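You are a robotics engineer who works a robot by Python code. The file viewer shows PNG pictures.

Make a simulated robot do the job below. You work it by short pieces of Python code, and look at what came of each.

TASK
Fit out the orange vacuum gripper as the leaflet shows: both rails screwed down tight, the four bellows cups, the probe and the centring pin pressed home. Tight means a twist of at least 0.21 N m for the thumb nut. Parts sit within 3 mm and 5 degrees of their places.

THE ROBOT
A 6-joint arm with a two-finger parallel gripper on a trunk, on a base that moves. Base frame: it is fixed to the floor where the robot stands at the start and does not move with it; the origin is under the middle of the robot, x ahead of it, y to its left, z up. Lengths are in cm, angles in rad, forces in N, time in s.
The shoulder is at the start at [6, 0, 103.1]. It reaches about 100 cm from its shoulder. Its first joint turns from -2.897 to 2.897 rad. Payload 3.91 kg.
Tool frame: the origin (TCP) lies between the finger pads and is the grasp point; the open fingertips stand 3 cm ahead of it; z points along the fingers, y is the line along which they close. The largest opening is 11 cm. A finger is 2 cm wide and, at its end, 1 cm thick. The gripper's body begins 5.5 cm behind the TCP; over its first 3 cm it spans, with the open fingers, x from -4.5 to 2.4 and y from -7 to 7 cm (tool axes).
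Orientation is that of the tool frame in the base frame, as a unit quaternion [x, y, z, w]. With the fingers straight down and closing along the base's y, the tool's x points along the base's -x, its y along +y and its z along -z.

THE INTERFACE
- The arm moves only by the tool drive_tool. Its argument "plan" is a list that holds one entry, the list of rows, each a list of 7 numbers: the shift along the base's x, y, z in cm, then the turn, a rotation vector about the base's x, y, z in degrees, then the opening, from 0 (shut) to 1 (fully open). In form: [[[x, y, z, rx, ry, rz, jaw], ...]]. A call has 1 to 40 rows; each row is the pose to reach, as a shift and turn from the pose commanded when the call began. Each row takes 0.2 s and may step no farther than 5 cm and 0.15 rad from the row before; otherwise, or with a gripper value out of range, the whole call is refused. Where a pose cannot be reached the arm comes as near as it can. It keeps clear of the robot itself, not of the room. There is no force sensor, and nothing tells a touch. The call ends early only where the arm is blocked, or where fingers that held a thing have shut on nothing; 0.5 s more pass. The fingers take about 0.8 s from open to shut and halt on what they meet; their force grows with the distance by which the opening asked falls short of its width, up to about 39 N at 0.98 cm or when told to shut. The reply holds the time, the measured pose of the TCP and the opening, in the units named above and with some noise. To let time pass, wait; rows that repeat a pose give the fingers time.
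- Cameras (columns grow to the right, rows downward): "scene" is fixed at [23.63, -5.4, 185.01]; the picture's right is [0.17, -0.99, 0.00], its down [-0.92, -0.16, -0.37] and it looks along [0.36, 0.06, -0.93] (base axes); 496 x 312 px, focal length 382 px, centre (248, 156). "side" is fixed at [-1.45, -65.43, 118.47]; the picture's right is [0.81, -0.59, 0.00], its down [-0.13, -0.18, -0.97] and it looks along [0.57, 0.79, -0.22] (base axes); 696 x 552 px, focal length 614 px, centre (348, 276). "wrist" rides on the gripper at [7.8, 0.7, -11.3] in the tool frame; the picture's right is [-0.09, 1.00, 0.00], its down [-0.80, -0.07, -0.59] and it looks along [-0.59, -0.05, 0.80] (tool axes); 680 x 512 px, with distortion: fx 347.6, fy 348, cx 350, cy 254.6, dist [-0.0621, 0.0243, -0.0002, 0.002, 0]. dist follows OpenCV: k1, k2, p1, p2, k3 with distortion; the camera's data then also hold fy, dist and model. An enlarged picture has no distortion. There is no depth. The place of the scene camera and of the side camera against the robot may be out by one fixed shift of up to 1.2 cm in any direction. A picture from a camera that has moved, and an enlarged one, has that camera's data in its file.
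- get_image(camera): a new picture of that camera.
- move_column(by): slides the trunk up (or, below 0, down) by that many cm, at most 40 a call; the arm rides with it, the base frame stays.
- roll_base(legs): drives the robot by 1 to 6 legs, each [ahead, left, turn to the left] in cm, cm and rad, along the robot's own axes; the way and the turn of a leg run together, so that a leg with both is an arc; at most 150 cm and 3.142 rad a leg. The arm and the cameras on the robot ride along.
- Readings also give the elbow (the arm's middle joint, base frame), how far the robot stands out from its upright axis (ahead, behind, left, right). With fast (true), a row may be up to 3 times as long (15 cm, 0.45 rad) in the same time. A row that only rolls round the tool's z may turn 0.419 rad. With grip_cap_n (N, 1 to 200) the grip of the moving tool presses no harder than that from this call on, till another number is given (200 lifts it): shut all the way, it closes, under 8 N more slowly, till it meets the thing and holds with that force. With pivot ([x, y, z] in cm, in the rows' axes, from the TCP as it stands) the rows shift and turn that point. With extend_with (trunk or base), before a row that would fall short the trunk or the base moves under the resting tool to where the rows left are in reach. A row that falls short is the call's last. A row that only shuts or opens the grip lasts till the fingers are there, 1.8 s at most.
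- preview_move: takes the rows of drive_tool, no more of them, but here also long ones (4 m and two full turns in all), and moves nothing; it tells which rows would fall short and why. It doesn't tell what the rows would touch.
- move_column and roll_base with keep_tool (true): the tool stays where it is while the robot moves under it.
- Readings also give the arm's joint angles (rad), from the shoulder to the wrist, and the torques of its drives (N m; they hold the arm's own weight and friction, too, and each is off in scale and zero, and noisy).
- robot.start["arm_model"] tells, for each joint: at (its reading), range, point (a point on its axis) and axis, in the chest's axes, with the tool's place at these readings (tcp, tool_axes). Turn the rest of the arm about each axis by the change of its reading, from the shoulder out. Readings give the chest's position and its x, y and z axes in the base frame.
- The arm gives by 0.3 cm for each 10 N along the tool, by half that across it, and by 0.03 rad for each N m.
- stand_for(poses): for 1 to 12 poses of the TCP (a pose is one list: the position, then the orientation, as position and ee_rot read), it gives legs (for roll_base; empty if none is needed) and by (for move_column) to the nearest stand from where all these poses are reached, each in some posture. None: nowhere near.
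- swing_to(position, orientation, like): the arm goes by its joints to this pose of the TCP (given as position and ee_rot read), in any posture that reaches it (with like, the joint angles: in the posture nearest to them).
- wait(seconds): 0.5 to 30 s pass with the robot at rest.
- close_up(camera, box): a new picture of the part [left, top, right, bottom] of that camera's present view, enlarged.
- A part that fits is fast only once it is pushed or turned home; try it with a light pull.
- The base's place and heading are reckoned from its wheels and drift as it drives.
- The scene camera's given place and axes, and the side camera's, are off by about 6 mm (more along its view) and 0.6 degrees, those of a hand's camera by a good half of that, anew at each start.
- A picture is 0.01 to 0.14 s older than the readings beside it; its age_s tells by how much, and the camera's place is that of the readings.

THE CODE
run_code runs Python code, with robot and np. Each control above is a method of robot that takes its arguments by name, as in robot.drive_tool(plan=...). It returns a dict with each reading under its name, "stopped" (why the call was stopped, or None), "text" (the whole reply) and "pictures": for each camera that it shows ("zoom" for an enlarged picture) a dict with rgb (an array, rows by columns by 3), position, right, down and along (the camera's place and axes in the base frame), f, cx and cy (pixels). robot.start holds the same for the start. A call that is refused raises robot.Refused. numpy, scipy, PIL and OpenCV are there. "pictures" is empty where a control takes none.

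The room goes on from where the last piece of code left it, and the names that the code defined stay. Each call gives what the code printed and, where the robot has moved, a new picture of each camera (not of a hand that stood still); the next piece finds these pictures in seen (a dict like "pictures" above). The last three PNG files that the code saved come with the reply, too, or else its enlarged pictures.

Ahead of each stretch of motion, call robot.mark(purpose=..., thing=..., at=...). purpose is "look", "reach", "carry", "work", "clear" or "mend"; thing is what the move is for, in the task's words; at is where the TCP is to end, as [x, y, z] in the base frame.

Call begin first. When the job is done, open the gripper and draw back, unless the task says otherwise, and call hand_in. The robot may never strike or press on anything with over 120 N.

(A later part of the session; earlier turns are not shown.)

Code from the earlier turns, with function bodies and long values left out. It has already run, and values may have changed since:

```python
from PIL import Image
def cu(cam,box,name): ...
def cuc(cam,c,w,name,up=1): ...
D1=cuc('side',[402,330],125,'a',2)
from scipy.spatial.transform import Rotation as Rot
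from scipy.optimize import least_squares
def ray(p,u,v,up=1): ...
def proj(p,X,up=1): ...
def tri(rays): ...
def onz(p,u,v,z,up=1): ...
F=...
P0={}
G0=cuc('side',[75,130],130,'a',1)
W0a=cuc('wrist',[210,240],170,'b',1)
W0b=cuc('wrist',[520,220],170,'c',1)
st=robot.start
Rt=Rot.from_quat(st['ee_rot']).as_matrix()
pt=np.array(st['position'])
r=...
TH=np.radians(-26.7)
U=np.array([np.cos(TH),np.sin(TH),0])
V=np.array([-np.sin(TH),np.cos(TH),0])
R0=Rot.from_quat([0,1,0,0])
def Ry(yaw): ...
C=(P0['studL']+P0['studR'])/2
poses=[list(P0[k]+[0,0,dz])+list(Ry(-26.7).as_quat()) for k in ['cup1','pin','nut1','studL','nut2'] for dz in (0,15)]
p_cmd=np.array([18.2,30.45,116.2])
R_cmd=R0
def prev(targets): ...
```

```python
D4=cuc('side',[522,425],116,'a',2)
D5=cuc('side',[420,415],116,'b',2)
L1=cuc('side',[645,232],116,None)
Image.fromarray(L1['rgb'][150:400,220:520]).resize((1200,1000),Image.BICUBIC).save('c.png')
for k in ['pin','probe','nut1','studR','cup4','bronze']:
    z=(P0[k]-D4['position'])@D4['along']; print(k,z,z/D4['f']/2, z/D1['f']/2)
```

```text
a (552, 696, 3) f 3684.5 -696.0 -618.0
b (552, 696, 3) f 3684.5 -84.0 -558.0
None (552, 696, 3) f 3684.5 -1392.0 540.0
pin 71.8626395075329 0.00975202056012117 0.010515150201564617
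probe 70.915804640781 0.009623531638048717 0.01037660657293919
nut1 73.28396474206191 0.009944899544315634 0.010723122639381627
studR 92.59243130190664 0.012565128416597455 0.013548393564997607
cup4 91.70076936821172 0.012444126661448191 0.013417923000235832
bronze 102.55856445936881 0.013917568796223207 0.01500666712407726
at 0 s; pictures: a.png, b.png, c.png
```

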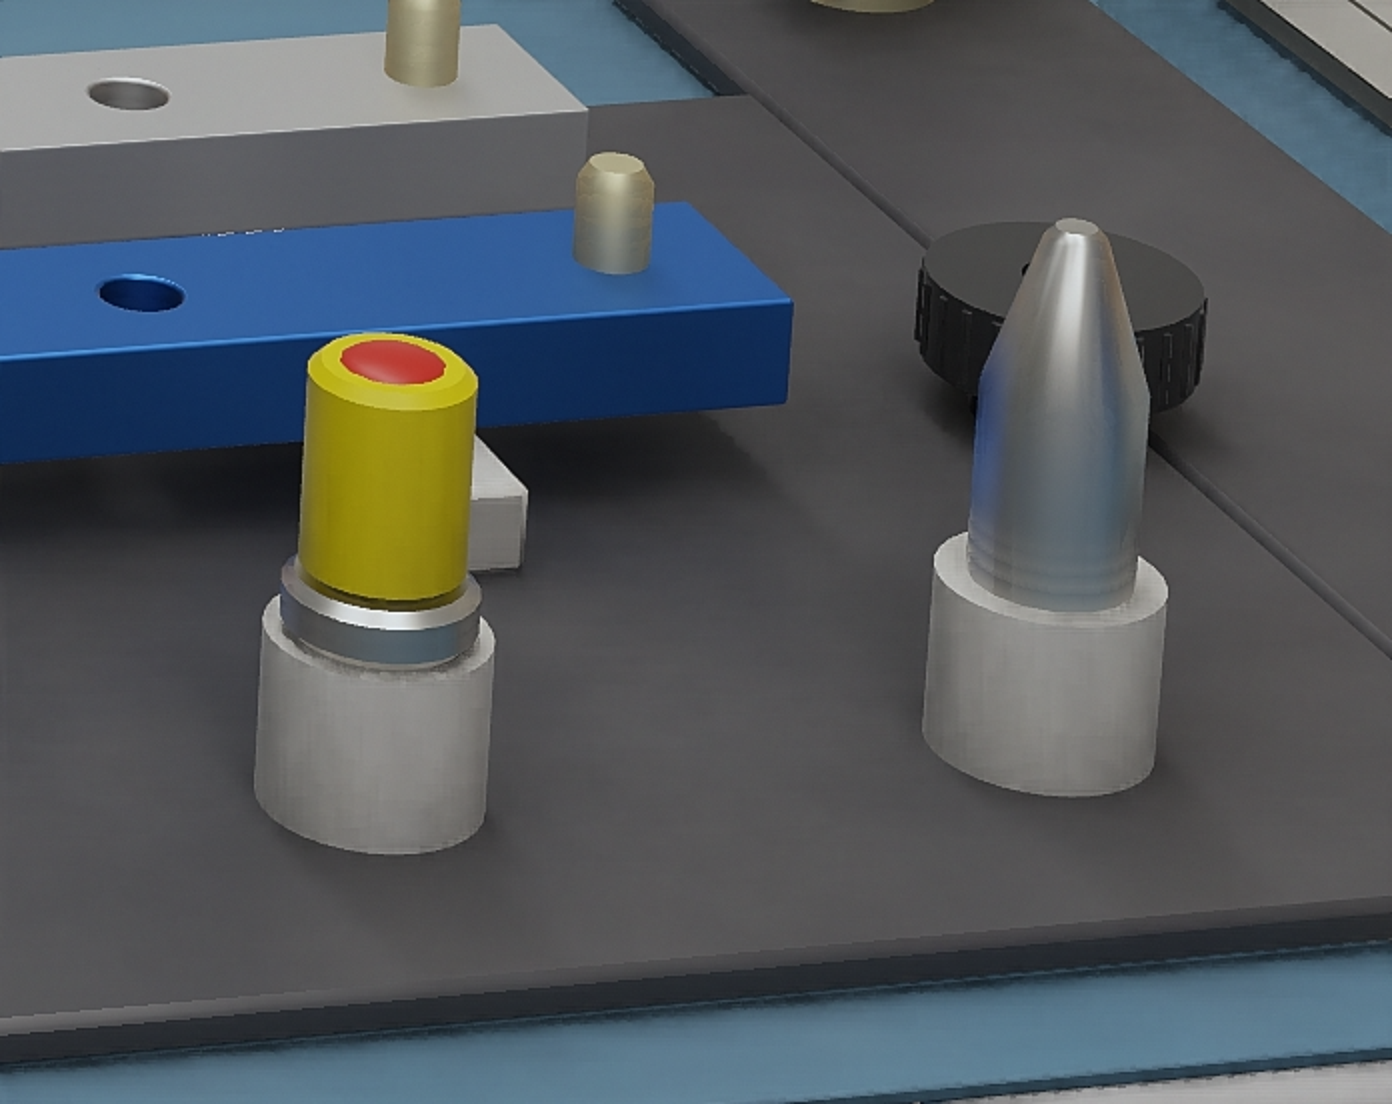

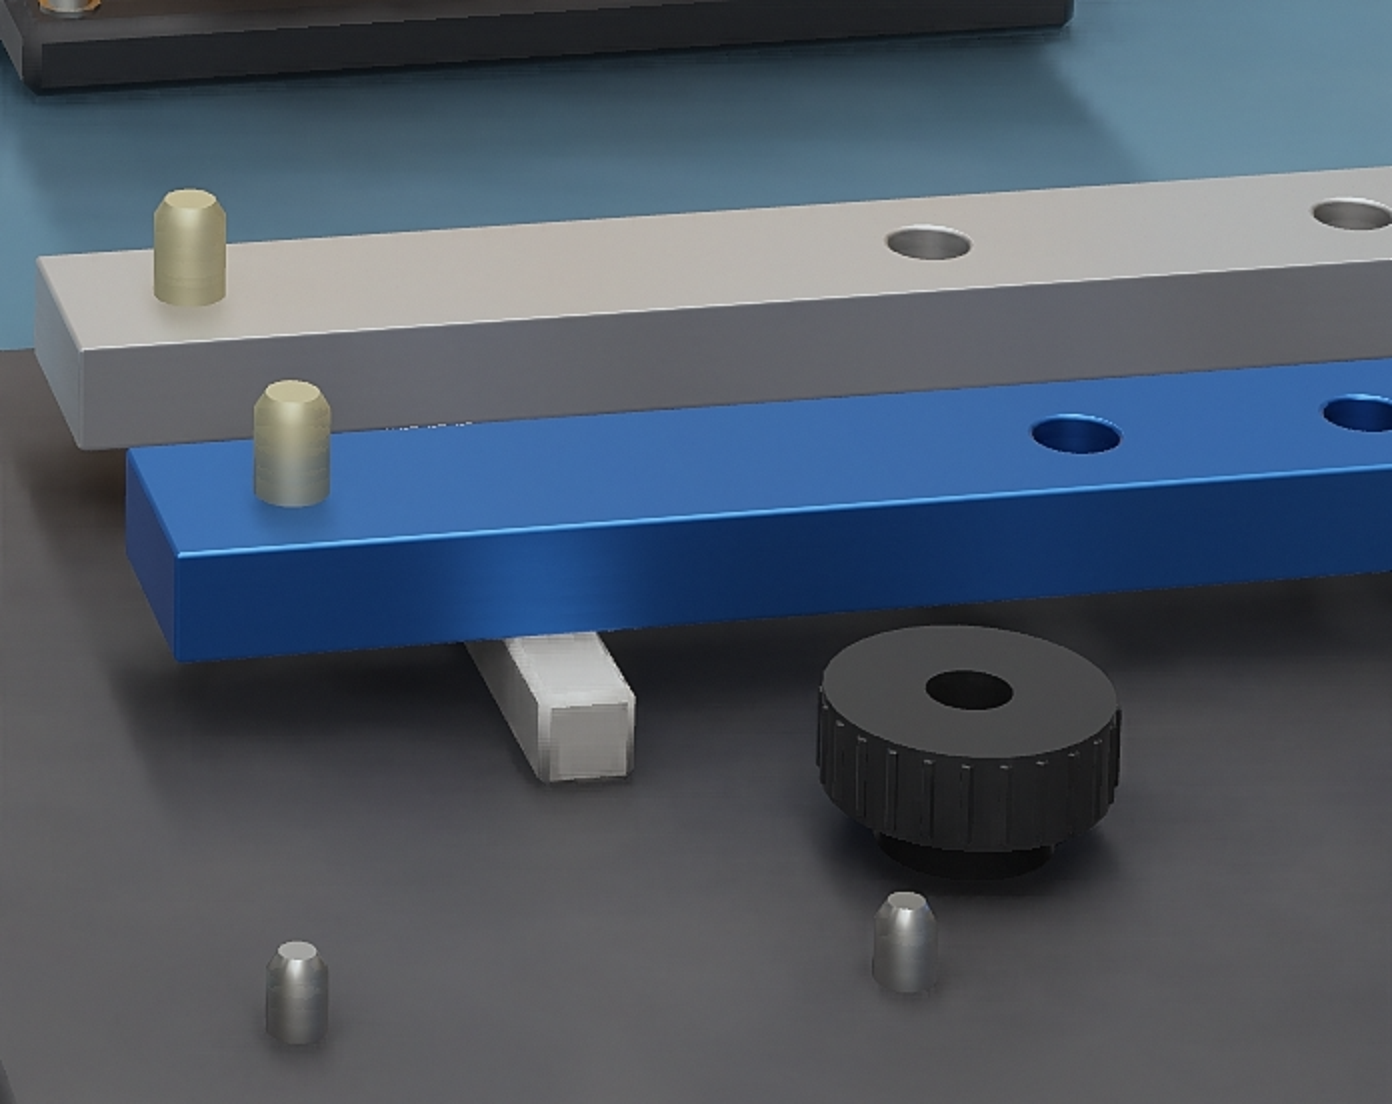

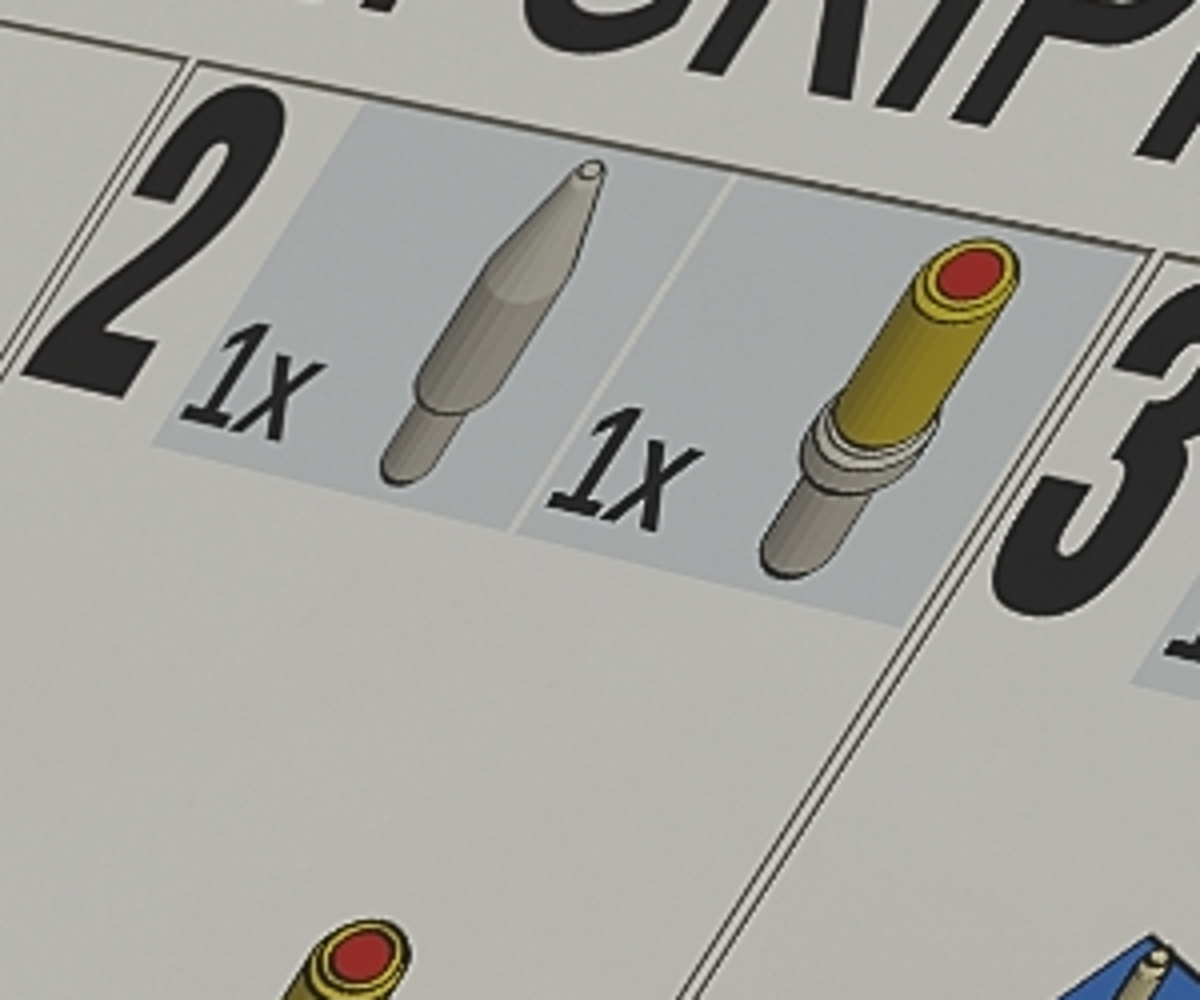

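```python
LOG=[]
cmd={'p':np.array([18.2,30.45,116.2]),'yaw':0.0,'jaw':11.0}
def send(pts,**kw):
    """pts: absolute rows [x,y,z,yaw_deg,opening_cm]"""
    pts=np.array(pts,float)
    rows=[]
    for q in pts:
        rows.append([float(x) for x in list(q[:3]-cmd['p'])+[0,0,q[3]-cmd['yaw'],min(1,max(0,q[4]/11))]])
    r=robot.drive_tool(plan=[rows],**kw)
    cmd['p']=pts[-1,:3].copy();cmd['yaw']=pts[-1,3];cmd['jaw']=pts[-1,4]
    LOG.append((pts[-1].copy(),{k:v for k,v in r.items() if k!='pictures'}))
    global last; last=r
    e=(Rot.from_quat(r['ee_rot'])*Ry(cmd['yaw']).inv()).as_rotvec(degrees=True)
    print('t',r['time_s'],'n',len(rows),'cmd',pts[-1],'err',np.array(r['position'])-cmd['p'],e,'open',r['opening'],'stopped',r['stopped'])
    print('   q',r['joint angles'],'tau',r['joint torques'])
    return r
def path(wps,vmax=4.5,wmax=8.0,blend=2.5,acc=1.5,vend=None):
    """smooth rows through waypoints [x,y,z,yaw,jaw], corners rounded, eased in and out"""
    W=[np.r_[cmd['p'],cmd['yaw'],cmd['jaw']]]+[np.array(w,float) for w in wps]
    def L(a,b): return max(np.linalg.norm((b-a)[:3]),abs(b[3]-a[3])*vmax/wmax,1e-6)
    D=[W[0]]
    for i in range(1,len(W)-1):
        la,lb=L(W[i-1],W[i]),L(W[i],W[i+1])
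        a=W[i]+(W[i-1]-W[i])*min(blend/la,0.5); b=W[i]+(W[i+1]-W[i])*min(blend/lb,0.5)
        for t in np.linspace(0,1,15): D.append((1-t)**2*a+2*t*(1-t)*W[i]+t*t*b)
    D.append(W[-1]);D=np.array(D)
    s=np.r_[0,np.cumsum([L(D[i],D[i+1]) for i in range(len(D)-1)])]
    for n in range(1,200):
        k=np.arange(n); v=np.minimum(np.minimum((k+0.6)*acc,(n-k-0.4)*(vend or acc)),vmax)
        if v.sum()>=s[-1]: break
    ss=np.cumsum(v)/v.sum()*s[-1]
    return np.stack([np.interp(ss,s,D[:,j]) for j in range(5)],1)
def wp(p,yaw=None,jaw=None): return np.r_[p,cmd['yaw'] if yaw is None else yaw,cmd['jaw'] if jaw is None else jaw]
def mark(purpose,thing,at): robot.mark(purpose=purpose,thing=thing,at=[round(float(x),2) for x in at])
YAW=-26.7
hov=P0['pin']+[0,0,6.5]
pts=path([wp([46,2,108],-14,7),wp(hov+[0,0,5],YAW,4.4),wp(hov,YAW,4.4)],blend=15)
print(pts)
mark('reach','centring pin',P0['pin']+[0,0,-0.3])
r=send(pts)
print(r['text']); print(r['pictures'].keys())
```

```text
[[ 18.79   29.846 116.026  -0.297  10.915]
 [ 20.365  28.235 115.562  -1.09   10.689]
 [ 22.923  25.617 114.807  -2.378  10.32 ]
 [ 25.875  22.596 113.936  -3.865   9.896]
 [ 28.826  19.575 113.066  -5.351   9.471]
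 [ 31.778  16.554 112.195  -6.838   9.046]
 [ 34.73   13.534 111.324  -8.324   8.622]
 [ 37.639  10.475 110.441  -9.826   8.198]
 [ 40.38    7.28  109.513 -11.384   7.778]
 [ 42.927   3.941 108.536 -12.999   7.363]
 [ 45.269   0.468 107.514 -14.667   6.955]
 [ 47.398  -3.127 106.45  -16.382   6.556]
 [ 49.307  -6.832 105.348 -18.139   6.166]
 [ 50.995 -10.634 104.212 -19.931   5.787]
 [ 52.534 -14.483 103.024 -21.738   5.416]
 [ 54.046 -18.298 101.702 -23.53    5.049]
 [ 55.521 -22.02  100.104 -25.277   4.691]
 [ 56.642 -24.847  98.006 -26.604   4.42 ]
 [ 56.723 -25.051  95.753 -26.7     4.4  ]
 [ 56.723 -25.051  94.891 -26.7     4.4  ]]
t 5.1 n 20 cmd [ 56.723 -25.051  94.891 -26.7     4.4  ] err [ 0.197  0.161 -0.101] [-0.111  0.026 -0.122] open 4.36 stopped None
   q [0.339, 0.784, 0.0, 1.286, -0.003, 1.07, 0.127] tau [-0.56, -24.32, 0.54, -7.59, -0.84, -0.08, 0.06]
time_s: 5.1
position: [56.92, -24.89, 94.79]
ee_rot: [0.232, 0.973, -0.001, 0.0]
opening: 4.36
joint angles: [0.339, 0.784, 0.0, 1.286, -0.003, 1.07, 0.127]
joint torques: [-0.56, -24.32, 0.54, -7.59, -0.84, -0.08, 0.06]
elbow: [31.52, -8.91, 137.02]
joints allow a turn about the tool's z of: [2.793, -3.142]
trunk travel left (down, up): [-44.6, 9.4]
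robot x, y, heading: [0.11, -0.14, -0.004]
stands out: [64.3, 28.0, 28.0, 31.0]
chest position: [0.14, -0.14, 103.11]
chest axes: [[1.0, 0.0, -0.0014], [0.0, 1.0, 0.0007], [0.0014, -0.0007, 1.0]]
dict_keys([])
at 5 s; pictures: scene, wrist, side
```

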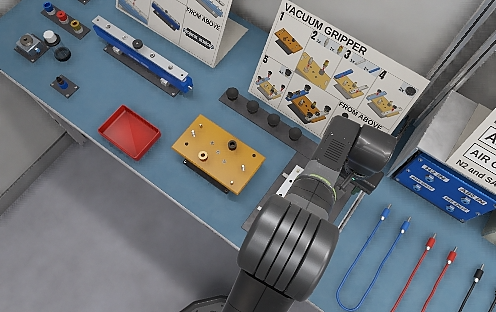

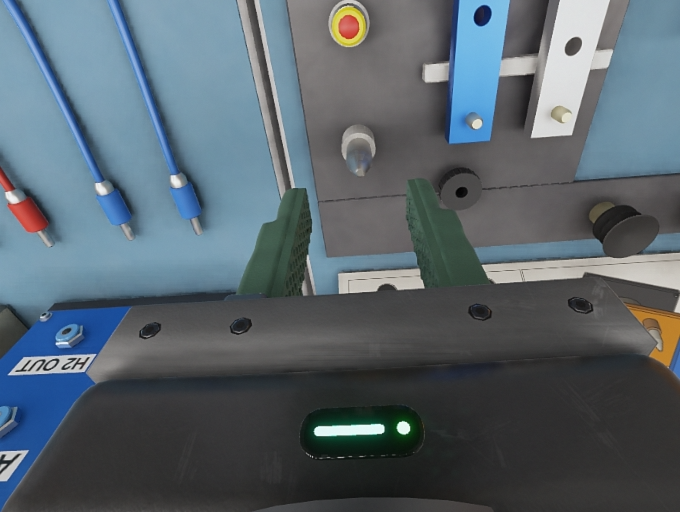

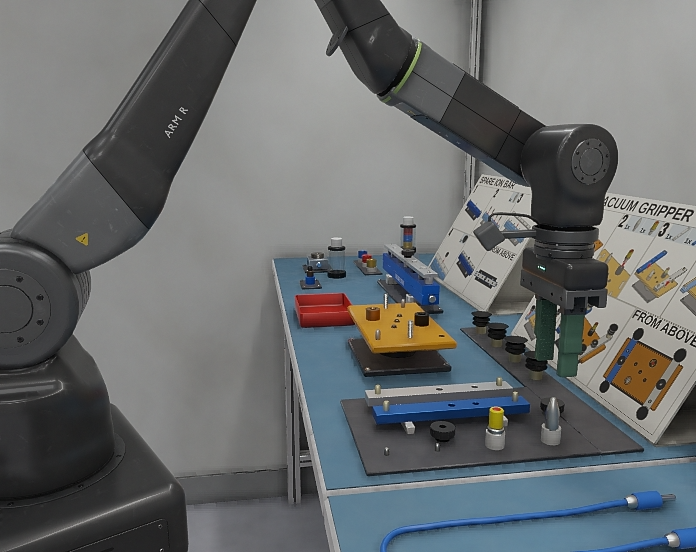

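```python
W1a=cuc('wrist',[365,120],320,'a',2)
W1b=cuc('wrist',[530,110],290,'b',2)
G1=cuc('side',[555,385],130,'c',2)
def camR(p): return np.stack([p['right'],p['down'],p['along']],1)
print(W1a['position'],camR(W1a))
print(Ry(YAW).inv().apply(W1a['position']-cmd['p']), Ry(YAW).inv().as_matrix()@camR(W1a))
print(R0.inv().apply(W0a['position']-p_cmd), R0.inv().as_matrix()@camR(W0a))
```

```text
a (513, 680, 3) f 714.2 309.5 541.1
b (513, 680, 3) f 785.4 -79.2 592.9
c (552, 696, 3) f 3284.6 -759.2 -307.0
[ 50.11 -20.94 106.16] [[ 0.525  0.684  0.506]
 [ 0.851 -0.421 -0.315]
 [-0.003  0.596 -0.803]]
[  7.755   0.702 -11.269] [[-0.087 -0.8   -0.593]
 [ 0.996 -0.069 -0.054]
 [ 0.003 -0.596  0.803]]
[  7.89   0.67 -11.33] [[-0.088 -0.8   -0.594]
 [ 0.996 -0.07  -0.052]
 [-0.    -0.596  0.803]]
at 5 s; pictures: a.png, b.png, c.png
```

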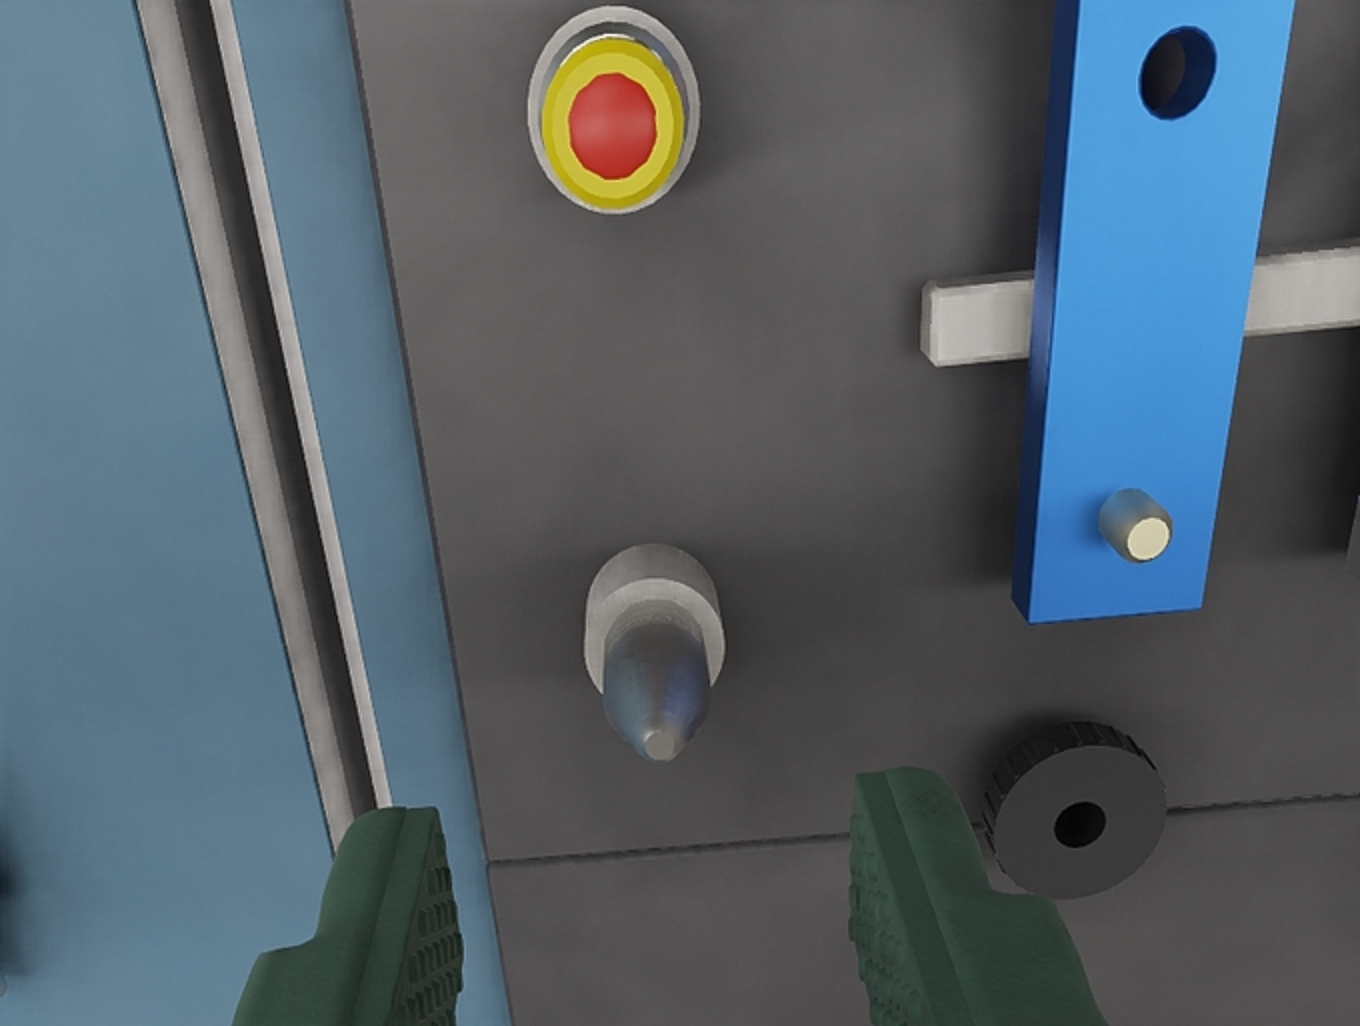

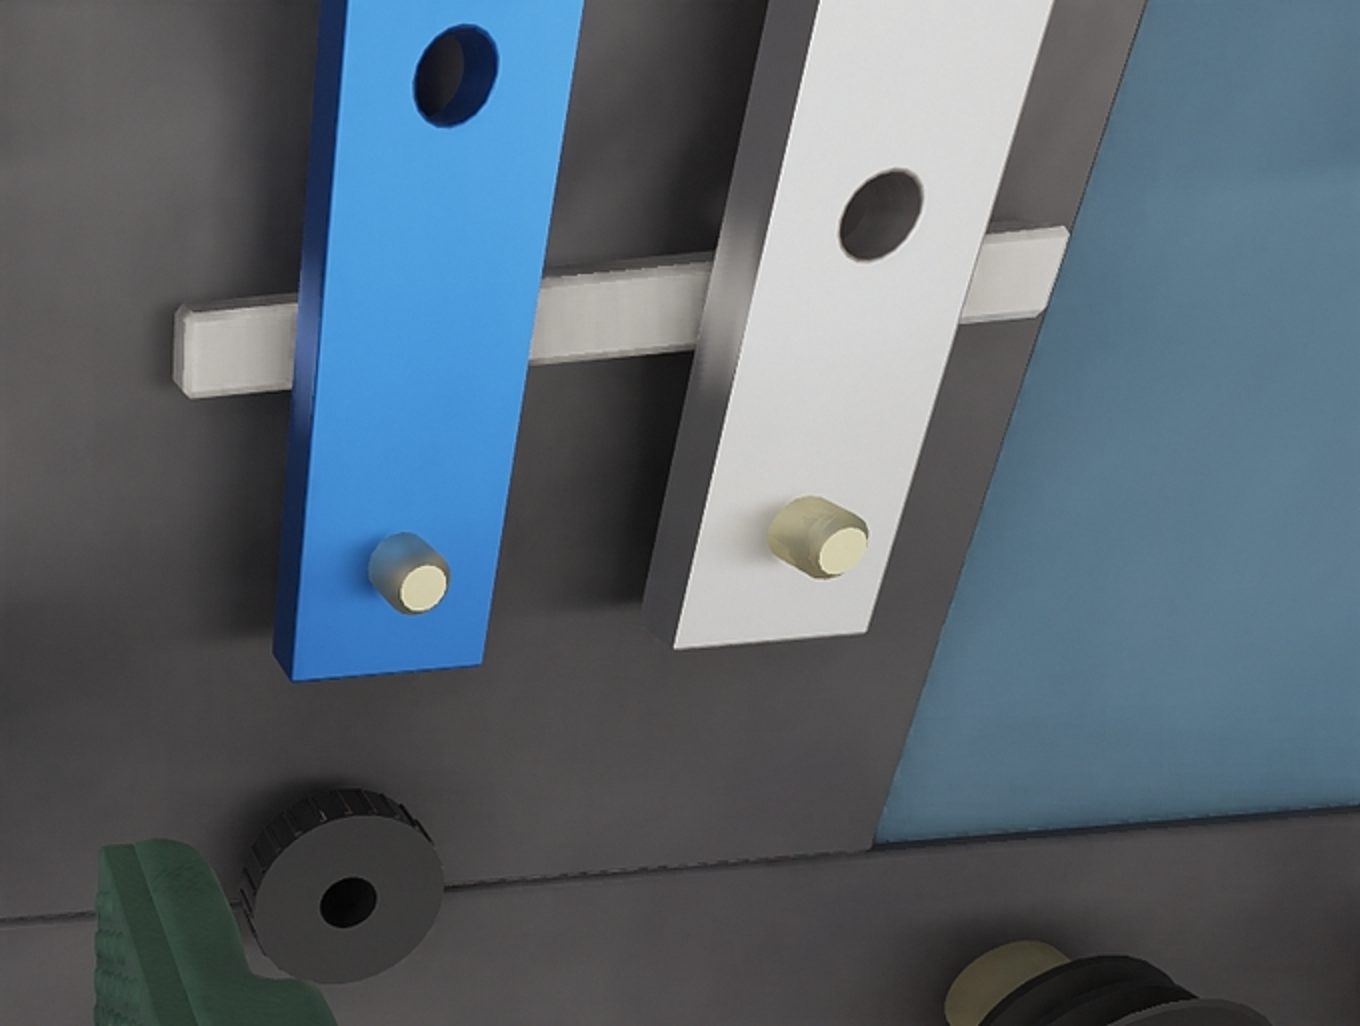

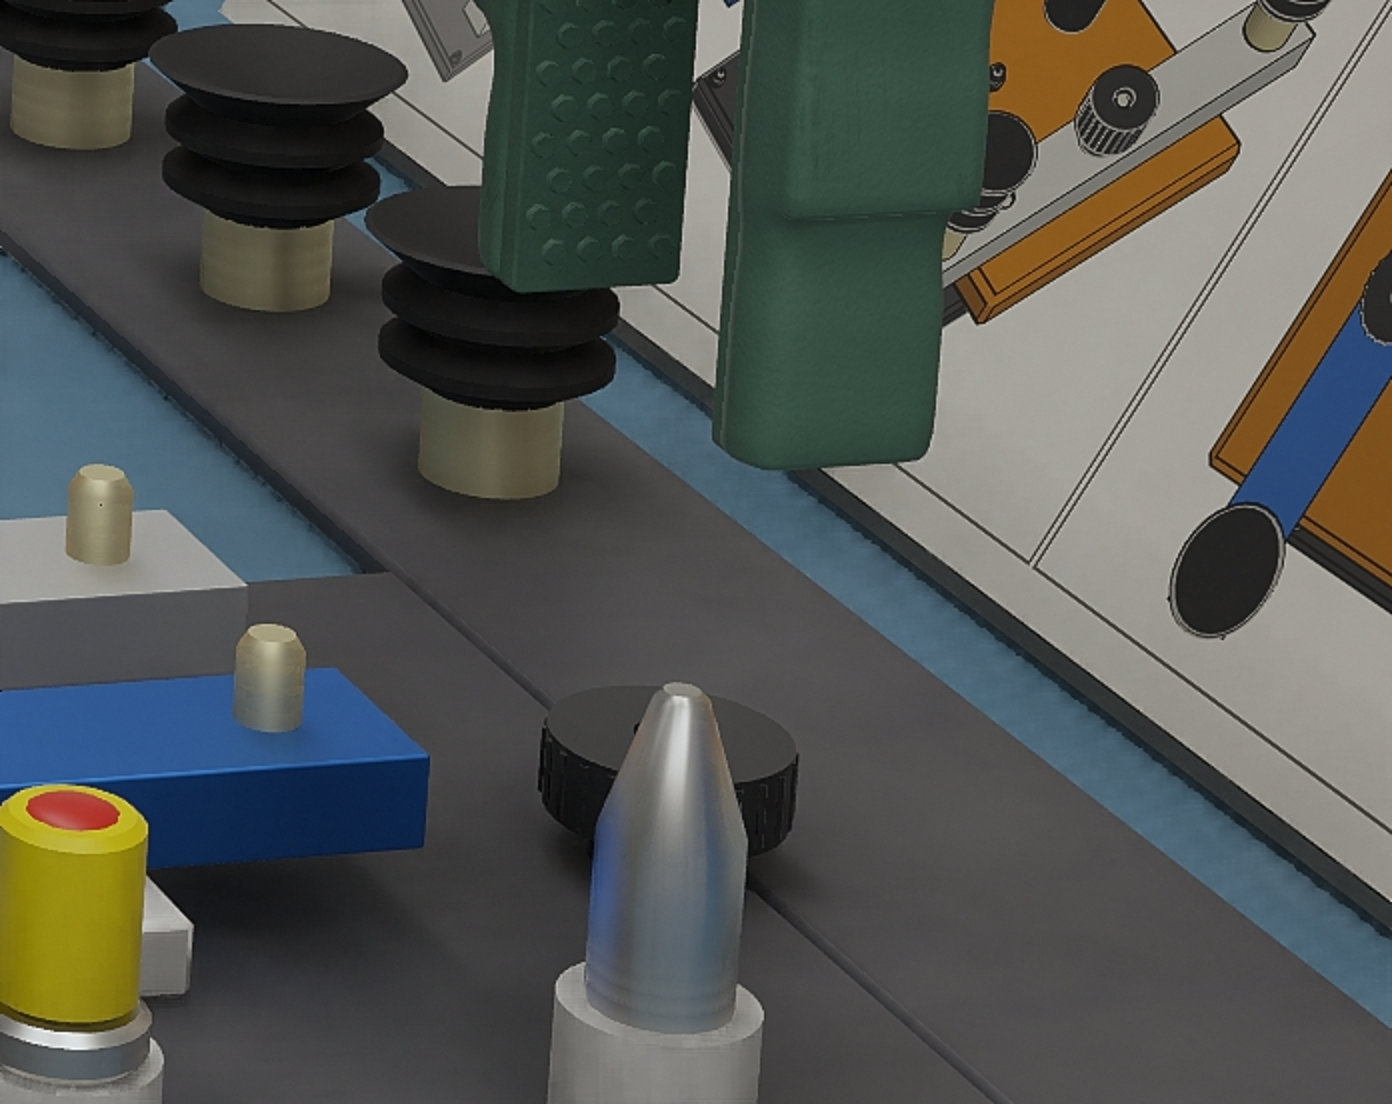

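```python
TC=np.array([7.8,0.7,-11.3])
RC=Rot.from_matrix(np.array([[-0.0875,-0.8,-0.5935],[0.996,-0.0698,-0.0525],[0.0,-0.596,0.803]])).as_matrix()
def toolpose(p):
    R=Rot.from_matrix(camR(p)).as_matrix()@RC.T
    return np.array(p['position'])-R@TC,R
VIEW={0:toolpose(W0a),1:toolpose(W1a)}
OBS=[]  # (cam, view, pic, name, u, v, sigma) in picture pixels
def ob(cam,view,pic,name,u,v,up=2,s=1.0): OBS.append((cam,view,pic,name,u/up,v/up,s))
for k,(a,u,v,b,u2,v2) in F.items():
    s=1.5 if k in('nut2',) or k.startswith('cup') else 0.7
    ob('scene',None,a,k,u,v,2,s);ob('side',None,b,k,u2,v2,2,s)
ob('side',None,D4,'pin',1076,226);ob('side',None,D4,'probe',393,361);ob('side',None,D4,'bS2',616,162);ob('side',None,D4,'bH1',142,292);ob('side',None,D4,'wH1',128,93)
ob('side',None,D5,'wS1',190,198);ob('side',None,D5,'bS1',293,391);ob('side',None,D5,'wH0',929,242);ob('side',None,D5,'bH0',1077,433);ob('side',None,D5,'nut1',970,690);ob('side',None,D5,'peg',906,900)
for k,u,v in [('probe',612,125),('pin',659,744),('bH1',1178,73),('bS2',1148,538),('nut2',1080,824)]: ob('wrist',1,W1a,k,u,v,2,0.7)
for k,u,v in [('bH1',456,75),('wH1',881,214),('bS2',423,587),('wS2',842,550),('nut2',348,902)]: ob('wrist',1,W1b,k,u,v,2,0.7)
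# finger corners: ('f',sx,sy,opening)
ob('wrist',0,W0a,('f',1,-1,11),446,78,1,2);ob('wrist',0,W0a,('f',-1,-1,11),488,216,1,2)
ob('wrist',0,W0b,('f',1,1,11),181,81,1,2);ob('wrist',0,W0b,('f',-1,1,11),159,230,1,2)
ob('wrist',1,W1a,('f',1,-1,4.38),438,807,2,1.2);ob('wrist',1,W1a,('f',1,1,4.38),857,773,2,1.2)
ob('side',1,G1,('f',1,1,4.38),515,293,2,2);ob('side',1,G1,('f',-1,1,4.38),679,283,2,2);ob('side',1,G1,('f',1,-1,4.38),713,440,2,3)
ob('side',0,G0,('f',-1,1,11),324,491,1,2);ob('side',0,G0,('f',1,-1,11),338,509,1,3)
SAMEZ=[('studL','studR'),('dowL','dowR'),('bronze','black'),('wS1','wS2'),('bS1','bS2'),('wS1','bS1'),('wH0','bH0'),('wH0','wH1'),('bH0','bH1'),('nut1','nut2'),('cup1','cup4'),('cup2','cup4'),('cup3','cup4')]
PT=dict(P0)
CAL={}
def campose(cam,pic,view,cal):
    if cam=='wrist':
        p,R=vpose(view,cal); e=cal['wrist']
        return p+R@(TC+e[:3]),R@RC@Rot.from_rotvec(e[3:],degrees=True).as_matrix()
    e=cal[cam]
    return np.array(pic['position'])+e[:3],camR(pic)@Rot.from_rotvec(e[3:],degrees=True).as_matrix()
def vpose(view,cal):
    p,R=VIEW[view]; e=cal.get(('v',view),np.zeros(6))
    return p+e[:3],Rot.from_rotvec(e[3:],degrees=True).as_matrix()@R
def BA(sv=0.02,sr=0.04,show=2.0):
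    names=list(PT); views=list(VIEW)
    def unpack(x):
        cal={'scene':x[:6],'side':x[6:12],'wrist':x[12:18],'fing':x[18:21]}
        for i,v in enumerate(views): cal[('v',v)]=x[21+6*i:27+6*i]
        o=21+6*len(views)
        return cal,{n:x[o+3*i:o+3*i+3] for i,n in enumerate(names)}
    def res(x):
        cal,pt=unpack(x); r=[];cache={};vp={v:vpose(v,cal) for v in views}
        for cam,view,pic,name,u,v,s in OBS:
            key=(cam,view if cam=='wrist' else None)
            if key not in cache: cache[key]=campose(cam,pic,view,cal)
            o,R=cache[key]
            if isinstance(name,tuple):
                p,Rt=vp[view];f=cal['fing']
                X=p+Rt@np.array([name[1]*(0.9+f[0]),name[2]*(name[3]/2+f[1]),3+f[2]])
            else: X=pt[name]
            c=R.T@(X-o)
            r+=[(pic['cx']+pic['f']*c[0]/c[2]-u)/s,(pic['cy']+pic['f']*c[1]/c[2]-v)/s]
        r+=list(x[:3]/0.8)+list(x[3:6]/0.5)+list(x[6:9]/0.8)+list(x[9:12]/0.5)+list(x[12:15]/0.25)+list(x[15:18]/0.3)+list(x[18:21]/[0.1,0.08,0.05])
        for v in views: e=cal[('v',v)]; r+=list(e[:3]/sv)+list(e[3:]/sr)
        r+=[(pt[a][2]-pt[b][2])/0.01 for a,b in SAMEZ]
        return np.array(r)
    x0=np.concatenate([CAL.get('scene',np.zeros(6)),CAL.get('side',np.zeros(6)),CAL.get('wrist',np.zeros(6)),CAL.get('fing',np.zeros(3))]+[CAL.get(('v',v),np.zeros(6)) for v in views]+[PT[n] for n in names])
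    s=least_squares(res,x0,loss='soft_l1',f_scale=2.0,max_nfev=30)
    cal,pt=unpack(s.x);CAL.update(cal);PT.update(pt)
    cov=np.linalg.inv(s.jac.T@s.jac);sd,sp=unpack(np.sqrt(np.diag(cov)))
    for k in cal: print(k,cal[k],'+-',sd[k] if not isinstance(k,tuple) else '')
    rr=res(s.x)[:2*len(OBS)].reshape(-1,2)
    print('rms',np.sqrt((rr**2).mean()))
    for o,e in zip(OBS,rr):
        if np.abs(e).max()>show: print('  big',o[0],o[1],o[3],e*o[6])
    return sp
sp=BA()
for k in PT: print(k,PT[k],sp[k])
print(VIEW[1])
```

```text
scene [ 0.018  0.193 -0.194  0.321  0.362  0.008] +- [0.424 0.535 0.33  0.268 0.283 0.12 ]
side [-0.47  -0.26  -0.727  0.29  -0.267  0.103] +- [0.214 0.089 0.134 0.081 0.131 0.046]
wrist [-0.068 -0.406 -0.133 -0.055  0.128 -0.098] +- [0.071 0.064 0.069 0.212 0.201 0.109]
fing [0.076 0.091 0.002] +- [0.012 0.02  0.049]
('v', 0) [-0.     0.    -0.001 -0.002  0.    -0.003] +- 
('v', 1) [ 0.001 -0.     0.001 -0.    -0.     0.001] +- 
rms 0.3057043522326923
studL [65.442 16.589 90.83 ] [0.119 0.105 0.075]
dowL [68.309 15.151 89.657] [0.125 0.101 0.076]
bronze [59.414 12.556 89.952] [0.098 0.098 0.076]
black [63.886  5.378 89.951] [0.096 0.08  0.076]
studR [57.86   1.362 90.831] [0.077 0.077 0.074]
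dowR [53.395  3.618 89.657] [0.071 0.085 0.075]
sc1 [64.047 11.101 88.548] [0.109 0.096 0.082]
sc2 [61.64   8.97  88.531] [0.098 0.09  0.08 ]
sc3 [59.233  6.819 88.541] [0.089 0.087 0.078]
dotR [62.341 -0.87  88.162] [0.082 0.068 0.076]
wS1 [45.857 -5.874 85.761] [0.045 0.068 0.068]
wH0 [53.483 -9.674 84.641] [0.051 0.053 0.068]
wH1 [ 57.945 -11.918  84.641] [0.048 0.044 0.069]
wS2 [ 61.066 -13.49   85.761] [0.055 0.042 0.068]
bS1 [ 43.541 -10.511  85.761] [0.042 0.064 0.068]
bH0 [ 51.17  -14.307  84.641] [0.046 0.049 0.068]
bH1 [ 54.033 -15.742  84.641] [0.037 0.037 0.068]
bS2 [ 58.77  -18.11   85.759] [0.043 0.032 0.067]
nut1 [ 46.937 -17.073  84.041] [0.051 0.056 0.073]
nut2 [ 63.499 -20.422  84.041] [0.064 0.035 0.073]
probe [ 50.735 -21.923  87.068] [0.034 0.031 0.065]
pin [ 57.004 -25.034  87.94 ] [0.037 0.029 0.065]
peg [ 44.434 -18.794  83.254] [0.053 0.059 0.075]
cup1 [82.047  8.834 86.032] [0.165 0.112 0.084]
cup2 [78.701  2.125 86.032] [0.142 0.096 0.084]
cup3 [75.358 -4.592 86.032] [0.123 0.083 0.084]
cup4 [ 72.013 -11.316  86.032] [0.108 0.073 0.083]
(array([ 56.753, -25.089,  94.86 ]), array([[-0.894,  0.449, -0.001],
       [ 0.449,  0.894, -0.002],
       [ 0.   , -0.002, -1.   ]]))
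at 5 s; pictures: none, as the robot has not moved
```

```python
g=np.r_[PT['pin'][:2],87.7]
mark('reach','centring pin',g)
pts=path([wp(g+[0,0,3.5],jaw=3.6),wp(g,jaw=2.8)],vmax=2.2,acc=1.0)
pts=np.vstack([pts,wp(g,jaw=0)])
r=send(pts)
W2a=cuc('wrist',[365,150],260,'a',2)
W2b=cuc('wrist',[540,150],280,'b',2)
G2=cuc('side',[550,410],116,'c',1)
VIEW[2]=toolpose(W2a);print(VIEW[2][0]-cmd['p'])
```

```text
t 7.3 n 7 cmd [ 57.004 -25.034  87.7   -26.7     0.   ] err [-0.004  0.124 -0.09 ] [ 0.111 -0.026 -0.122] open 1.44 stopped None
   q [0.34, 0.894, 0.0, 1.321, 0.003, 0.923, 0.122] tau [-0.47, -25.06, 0.39, -6.8, -0.72, 0.01, 0.03]
a (513, 680, 3) f 886.8 301.7 529.6
b (513, 680, 3) f 812.2 -116.9 509.3
c (552, 696, 3) f 3684.5 -864.0 -528.0
[-0.006 -0.007  0.07 ]
at 7 s; pictures: scene, wrist, side, a.png, b.png, c.png
```

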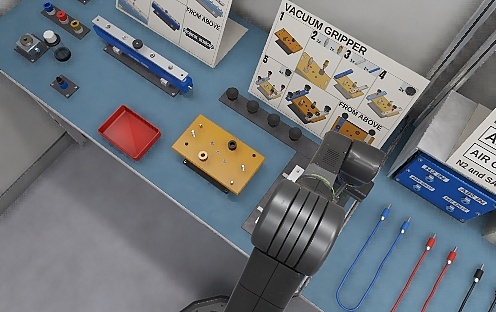

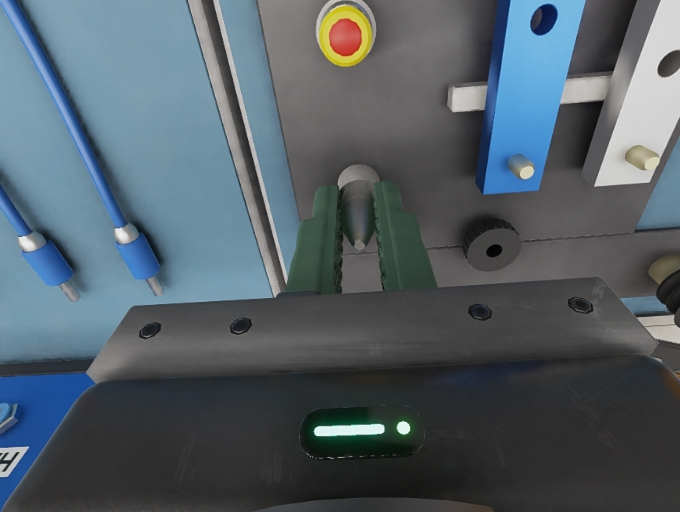

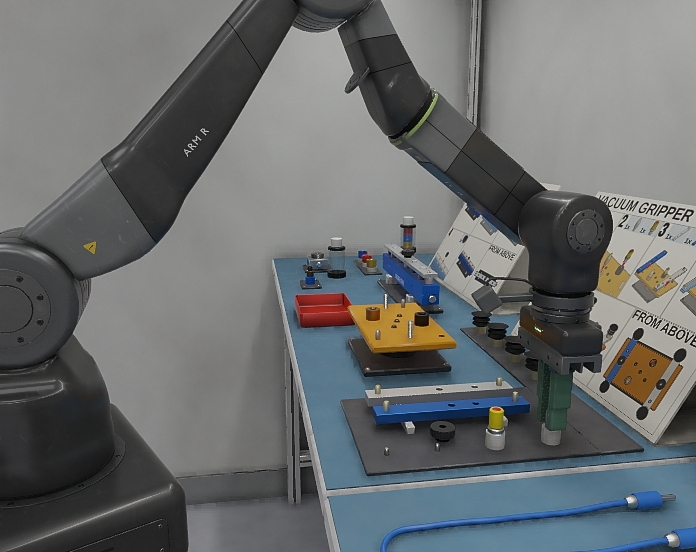

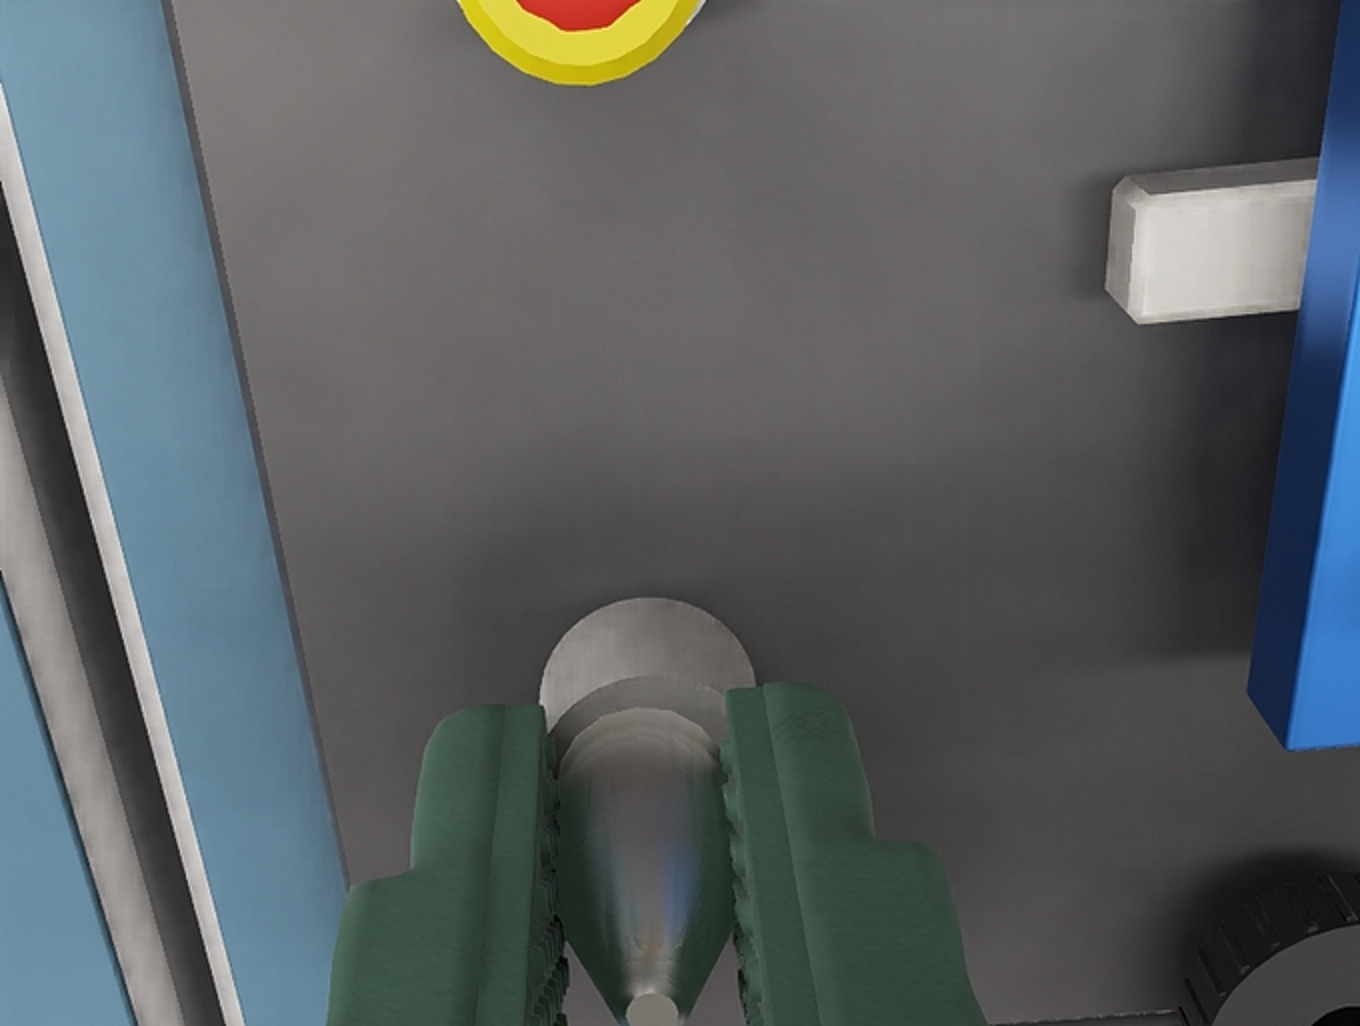

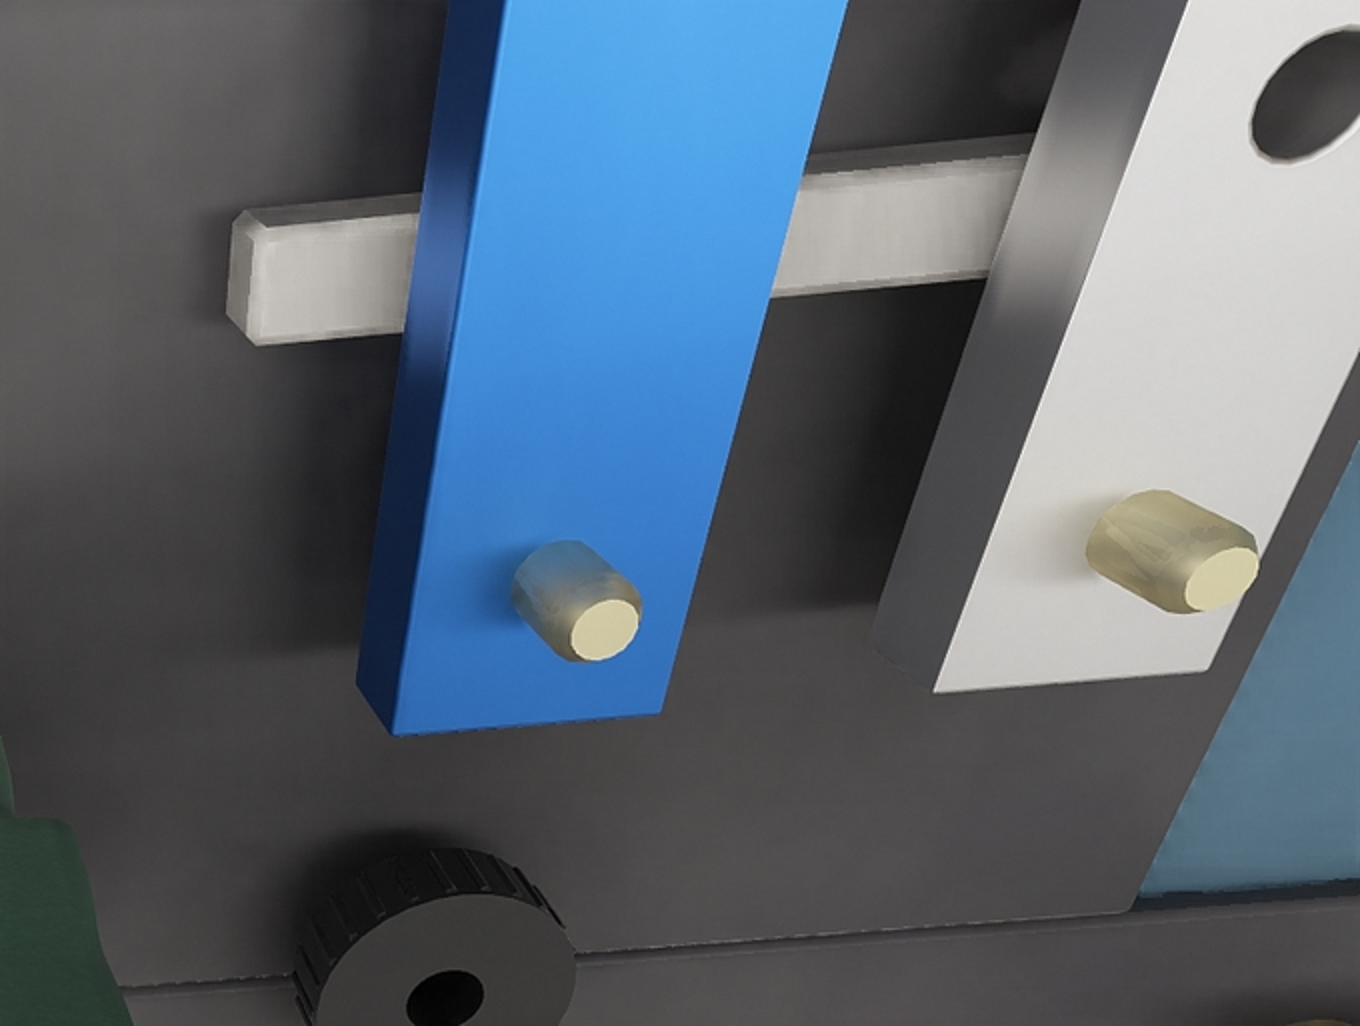

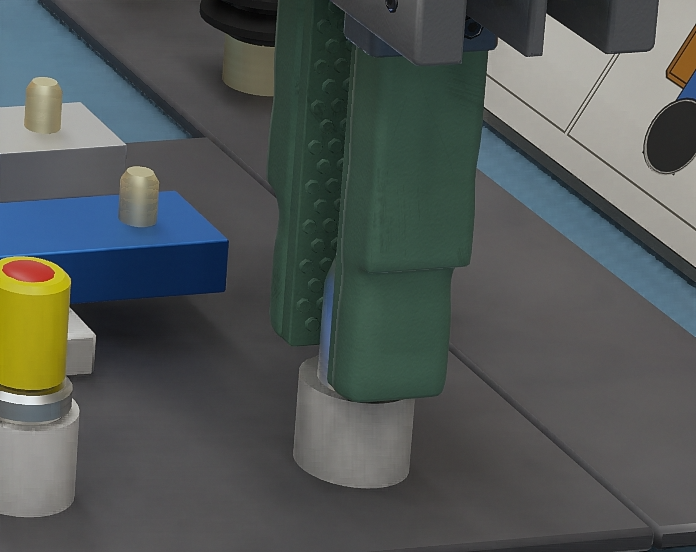

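```python
W2c=cuc('wrist',[470,140],370,'c',2)
ob('wrist',2,W2b,'bS2',604,630,2,0.7);ob('wrist',2,W2b,'wS2',1221,579,2,0.7);ob('wrist',2,W2b,'nut2',445,1001,2,1)
h=np.r_[PT['bronze'][:2],95.7]
mark('carry','centring pin',np.r_[h[:2],93.3])
a=[wp(g+[0,0,0.6]),wp(g+[0,0,1.8])]
pts=path([wp(g+[0,0,3]),wp(np.r_[g[:2],99.5]),wp(np.r_[h[:2],99.5]),wp(h)],blend=4,acc=1.0)
print(pts)
r=send(pts)
W3a=cuc('wrist',[365,125],330,'a',2)
G3=cuc('side',[385,305],116,'b',2)
VIEW[3]=toolpose(W3a);print(VIEW[3][0]-cmd['p'])
```

```text
c (513, 680, 3) f 617.9 119.7 467.4
[[ 57.004 -25.034  88.277 -26.7     0.   ]
 [ 57.004 -25.034  89.815 -26.7     0.   ]
 [ 57.004 -25.034  92.315 -26.7     0.   ]
 [ 57.004 -25.024  95.776 -26.7     0.   ]
 [ 57.141 -22.893  99.208 -26.7     0.   ]
 [ 57.416 -18.608  99.5   -26.7     0.   ]
 [ 57.692 -14.29   99.5   -26.7     0.   ]
 [ 57.969  -9.973  99.5   -26.7     0.   ]
 [ 58.246  -5.655  99.5   -26.7     0.   ]
 [ 58.523  -1.338  99.5   -26.7     0.   ]
 [ 58.8     2.98   99.5   -26.7     0.   ]
 [ 59.076   7.297  99.5   -26.7     0.   ]
 [ 59.297  10.737  99.296 -26.7     0.   ]
 [ 59.413  12.539  97.814 -26.7     0.   ]
 [ 59.414  12.556  96.277 -26.7     0.   ]
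 [ 59.414  12.556  95.7   -26.7     0.   ]]
t 11.6 n 16 cmd [ 59.414  12.556  95.7   -26.7     0.   ] err [0.016 0.144 0.11 ] [-0.026 -0.111 -0.122] open 1.44 stopped None
   q [-0.351, 0.742, 0.0, 1.337, 0.0, 1.058, 0.815] tau [0.26, -23.6, 0.46, -7.84, -0.83, 0.01, -0.02]
a (513, 680, 3) f 692.2 310.6 523.4
b (552, 696, 3) f 3684.5 126.0 102.0
[-0.026 -0.095  0.037]
at 12 s; pictures: scene, wrist, side, c.png, a.png, b.png
```

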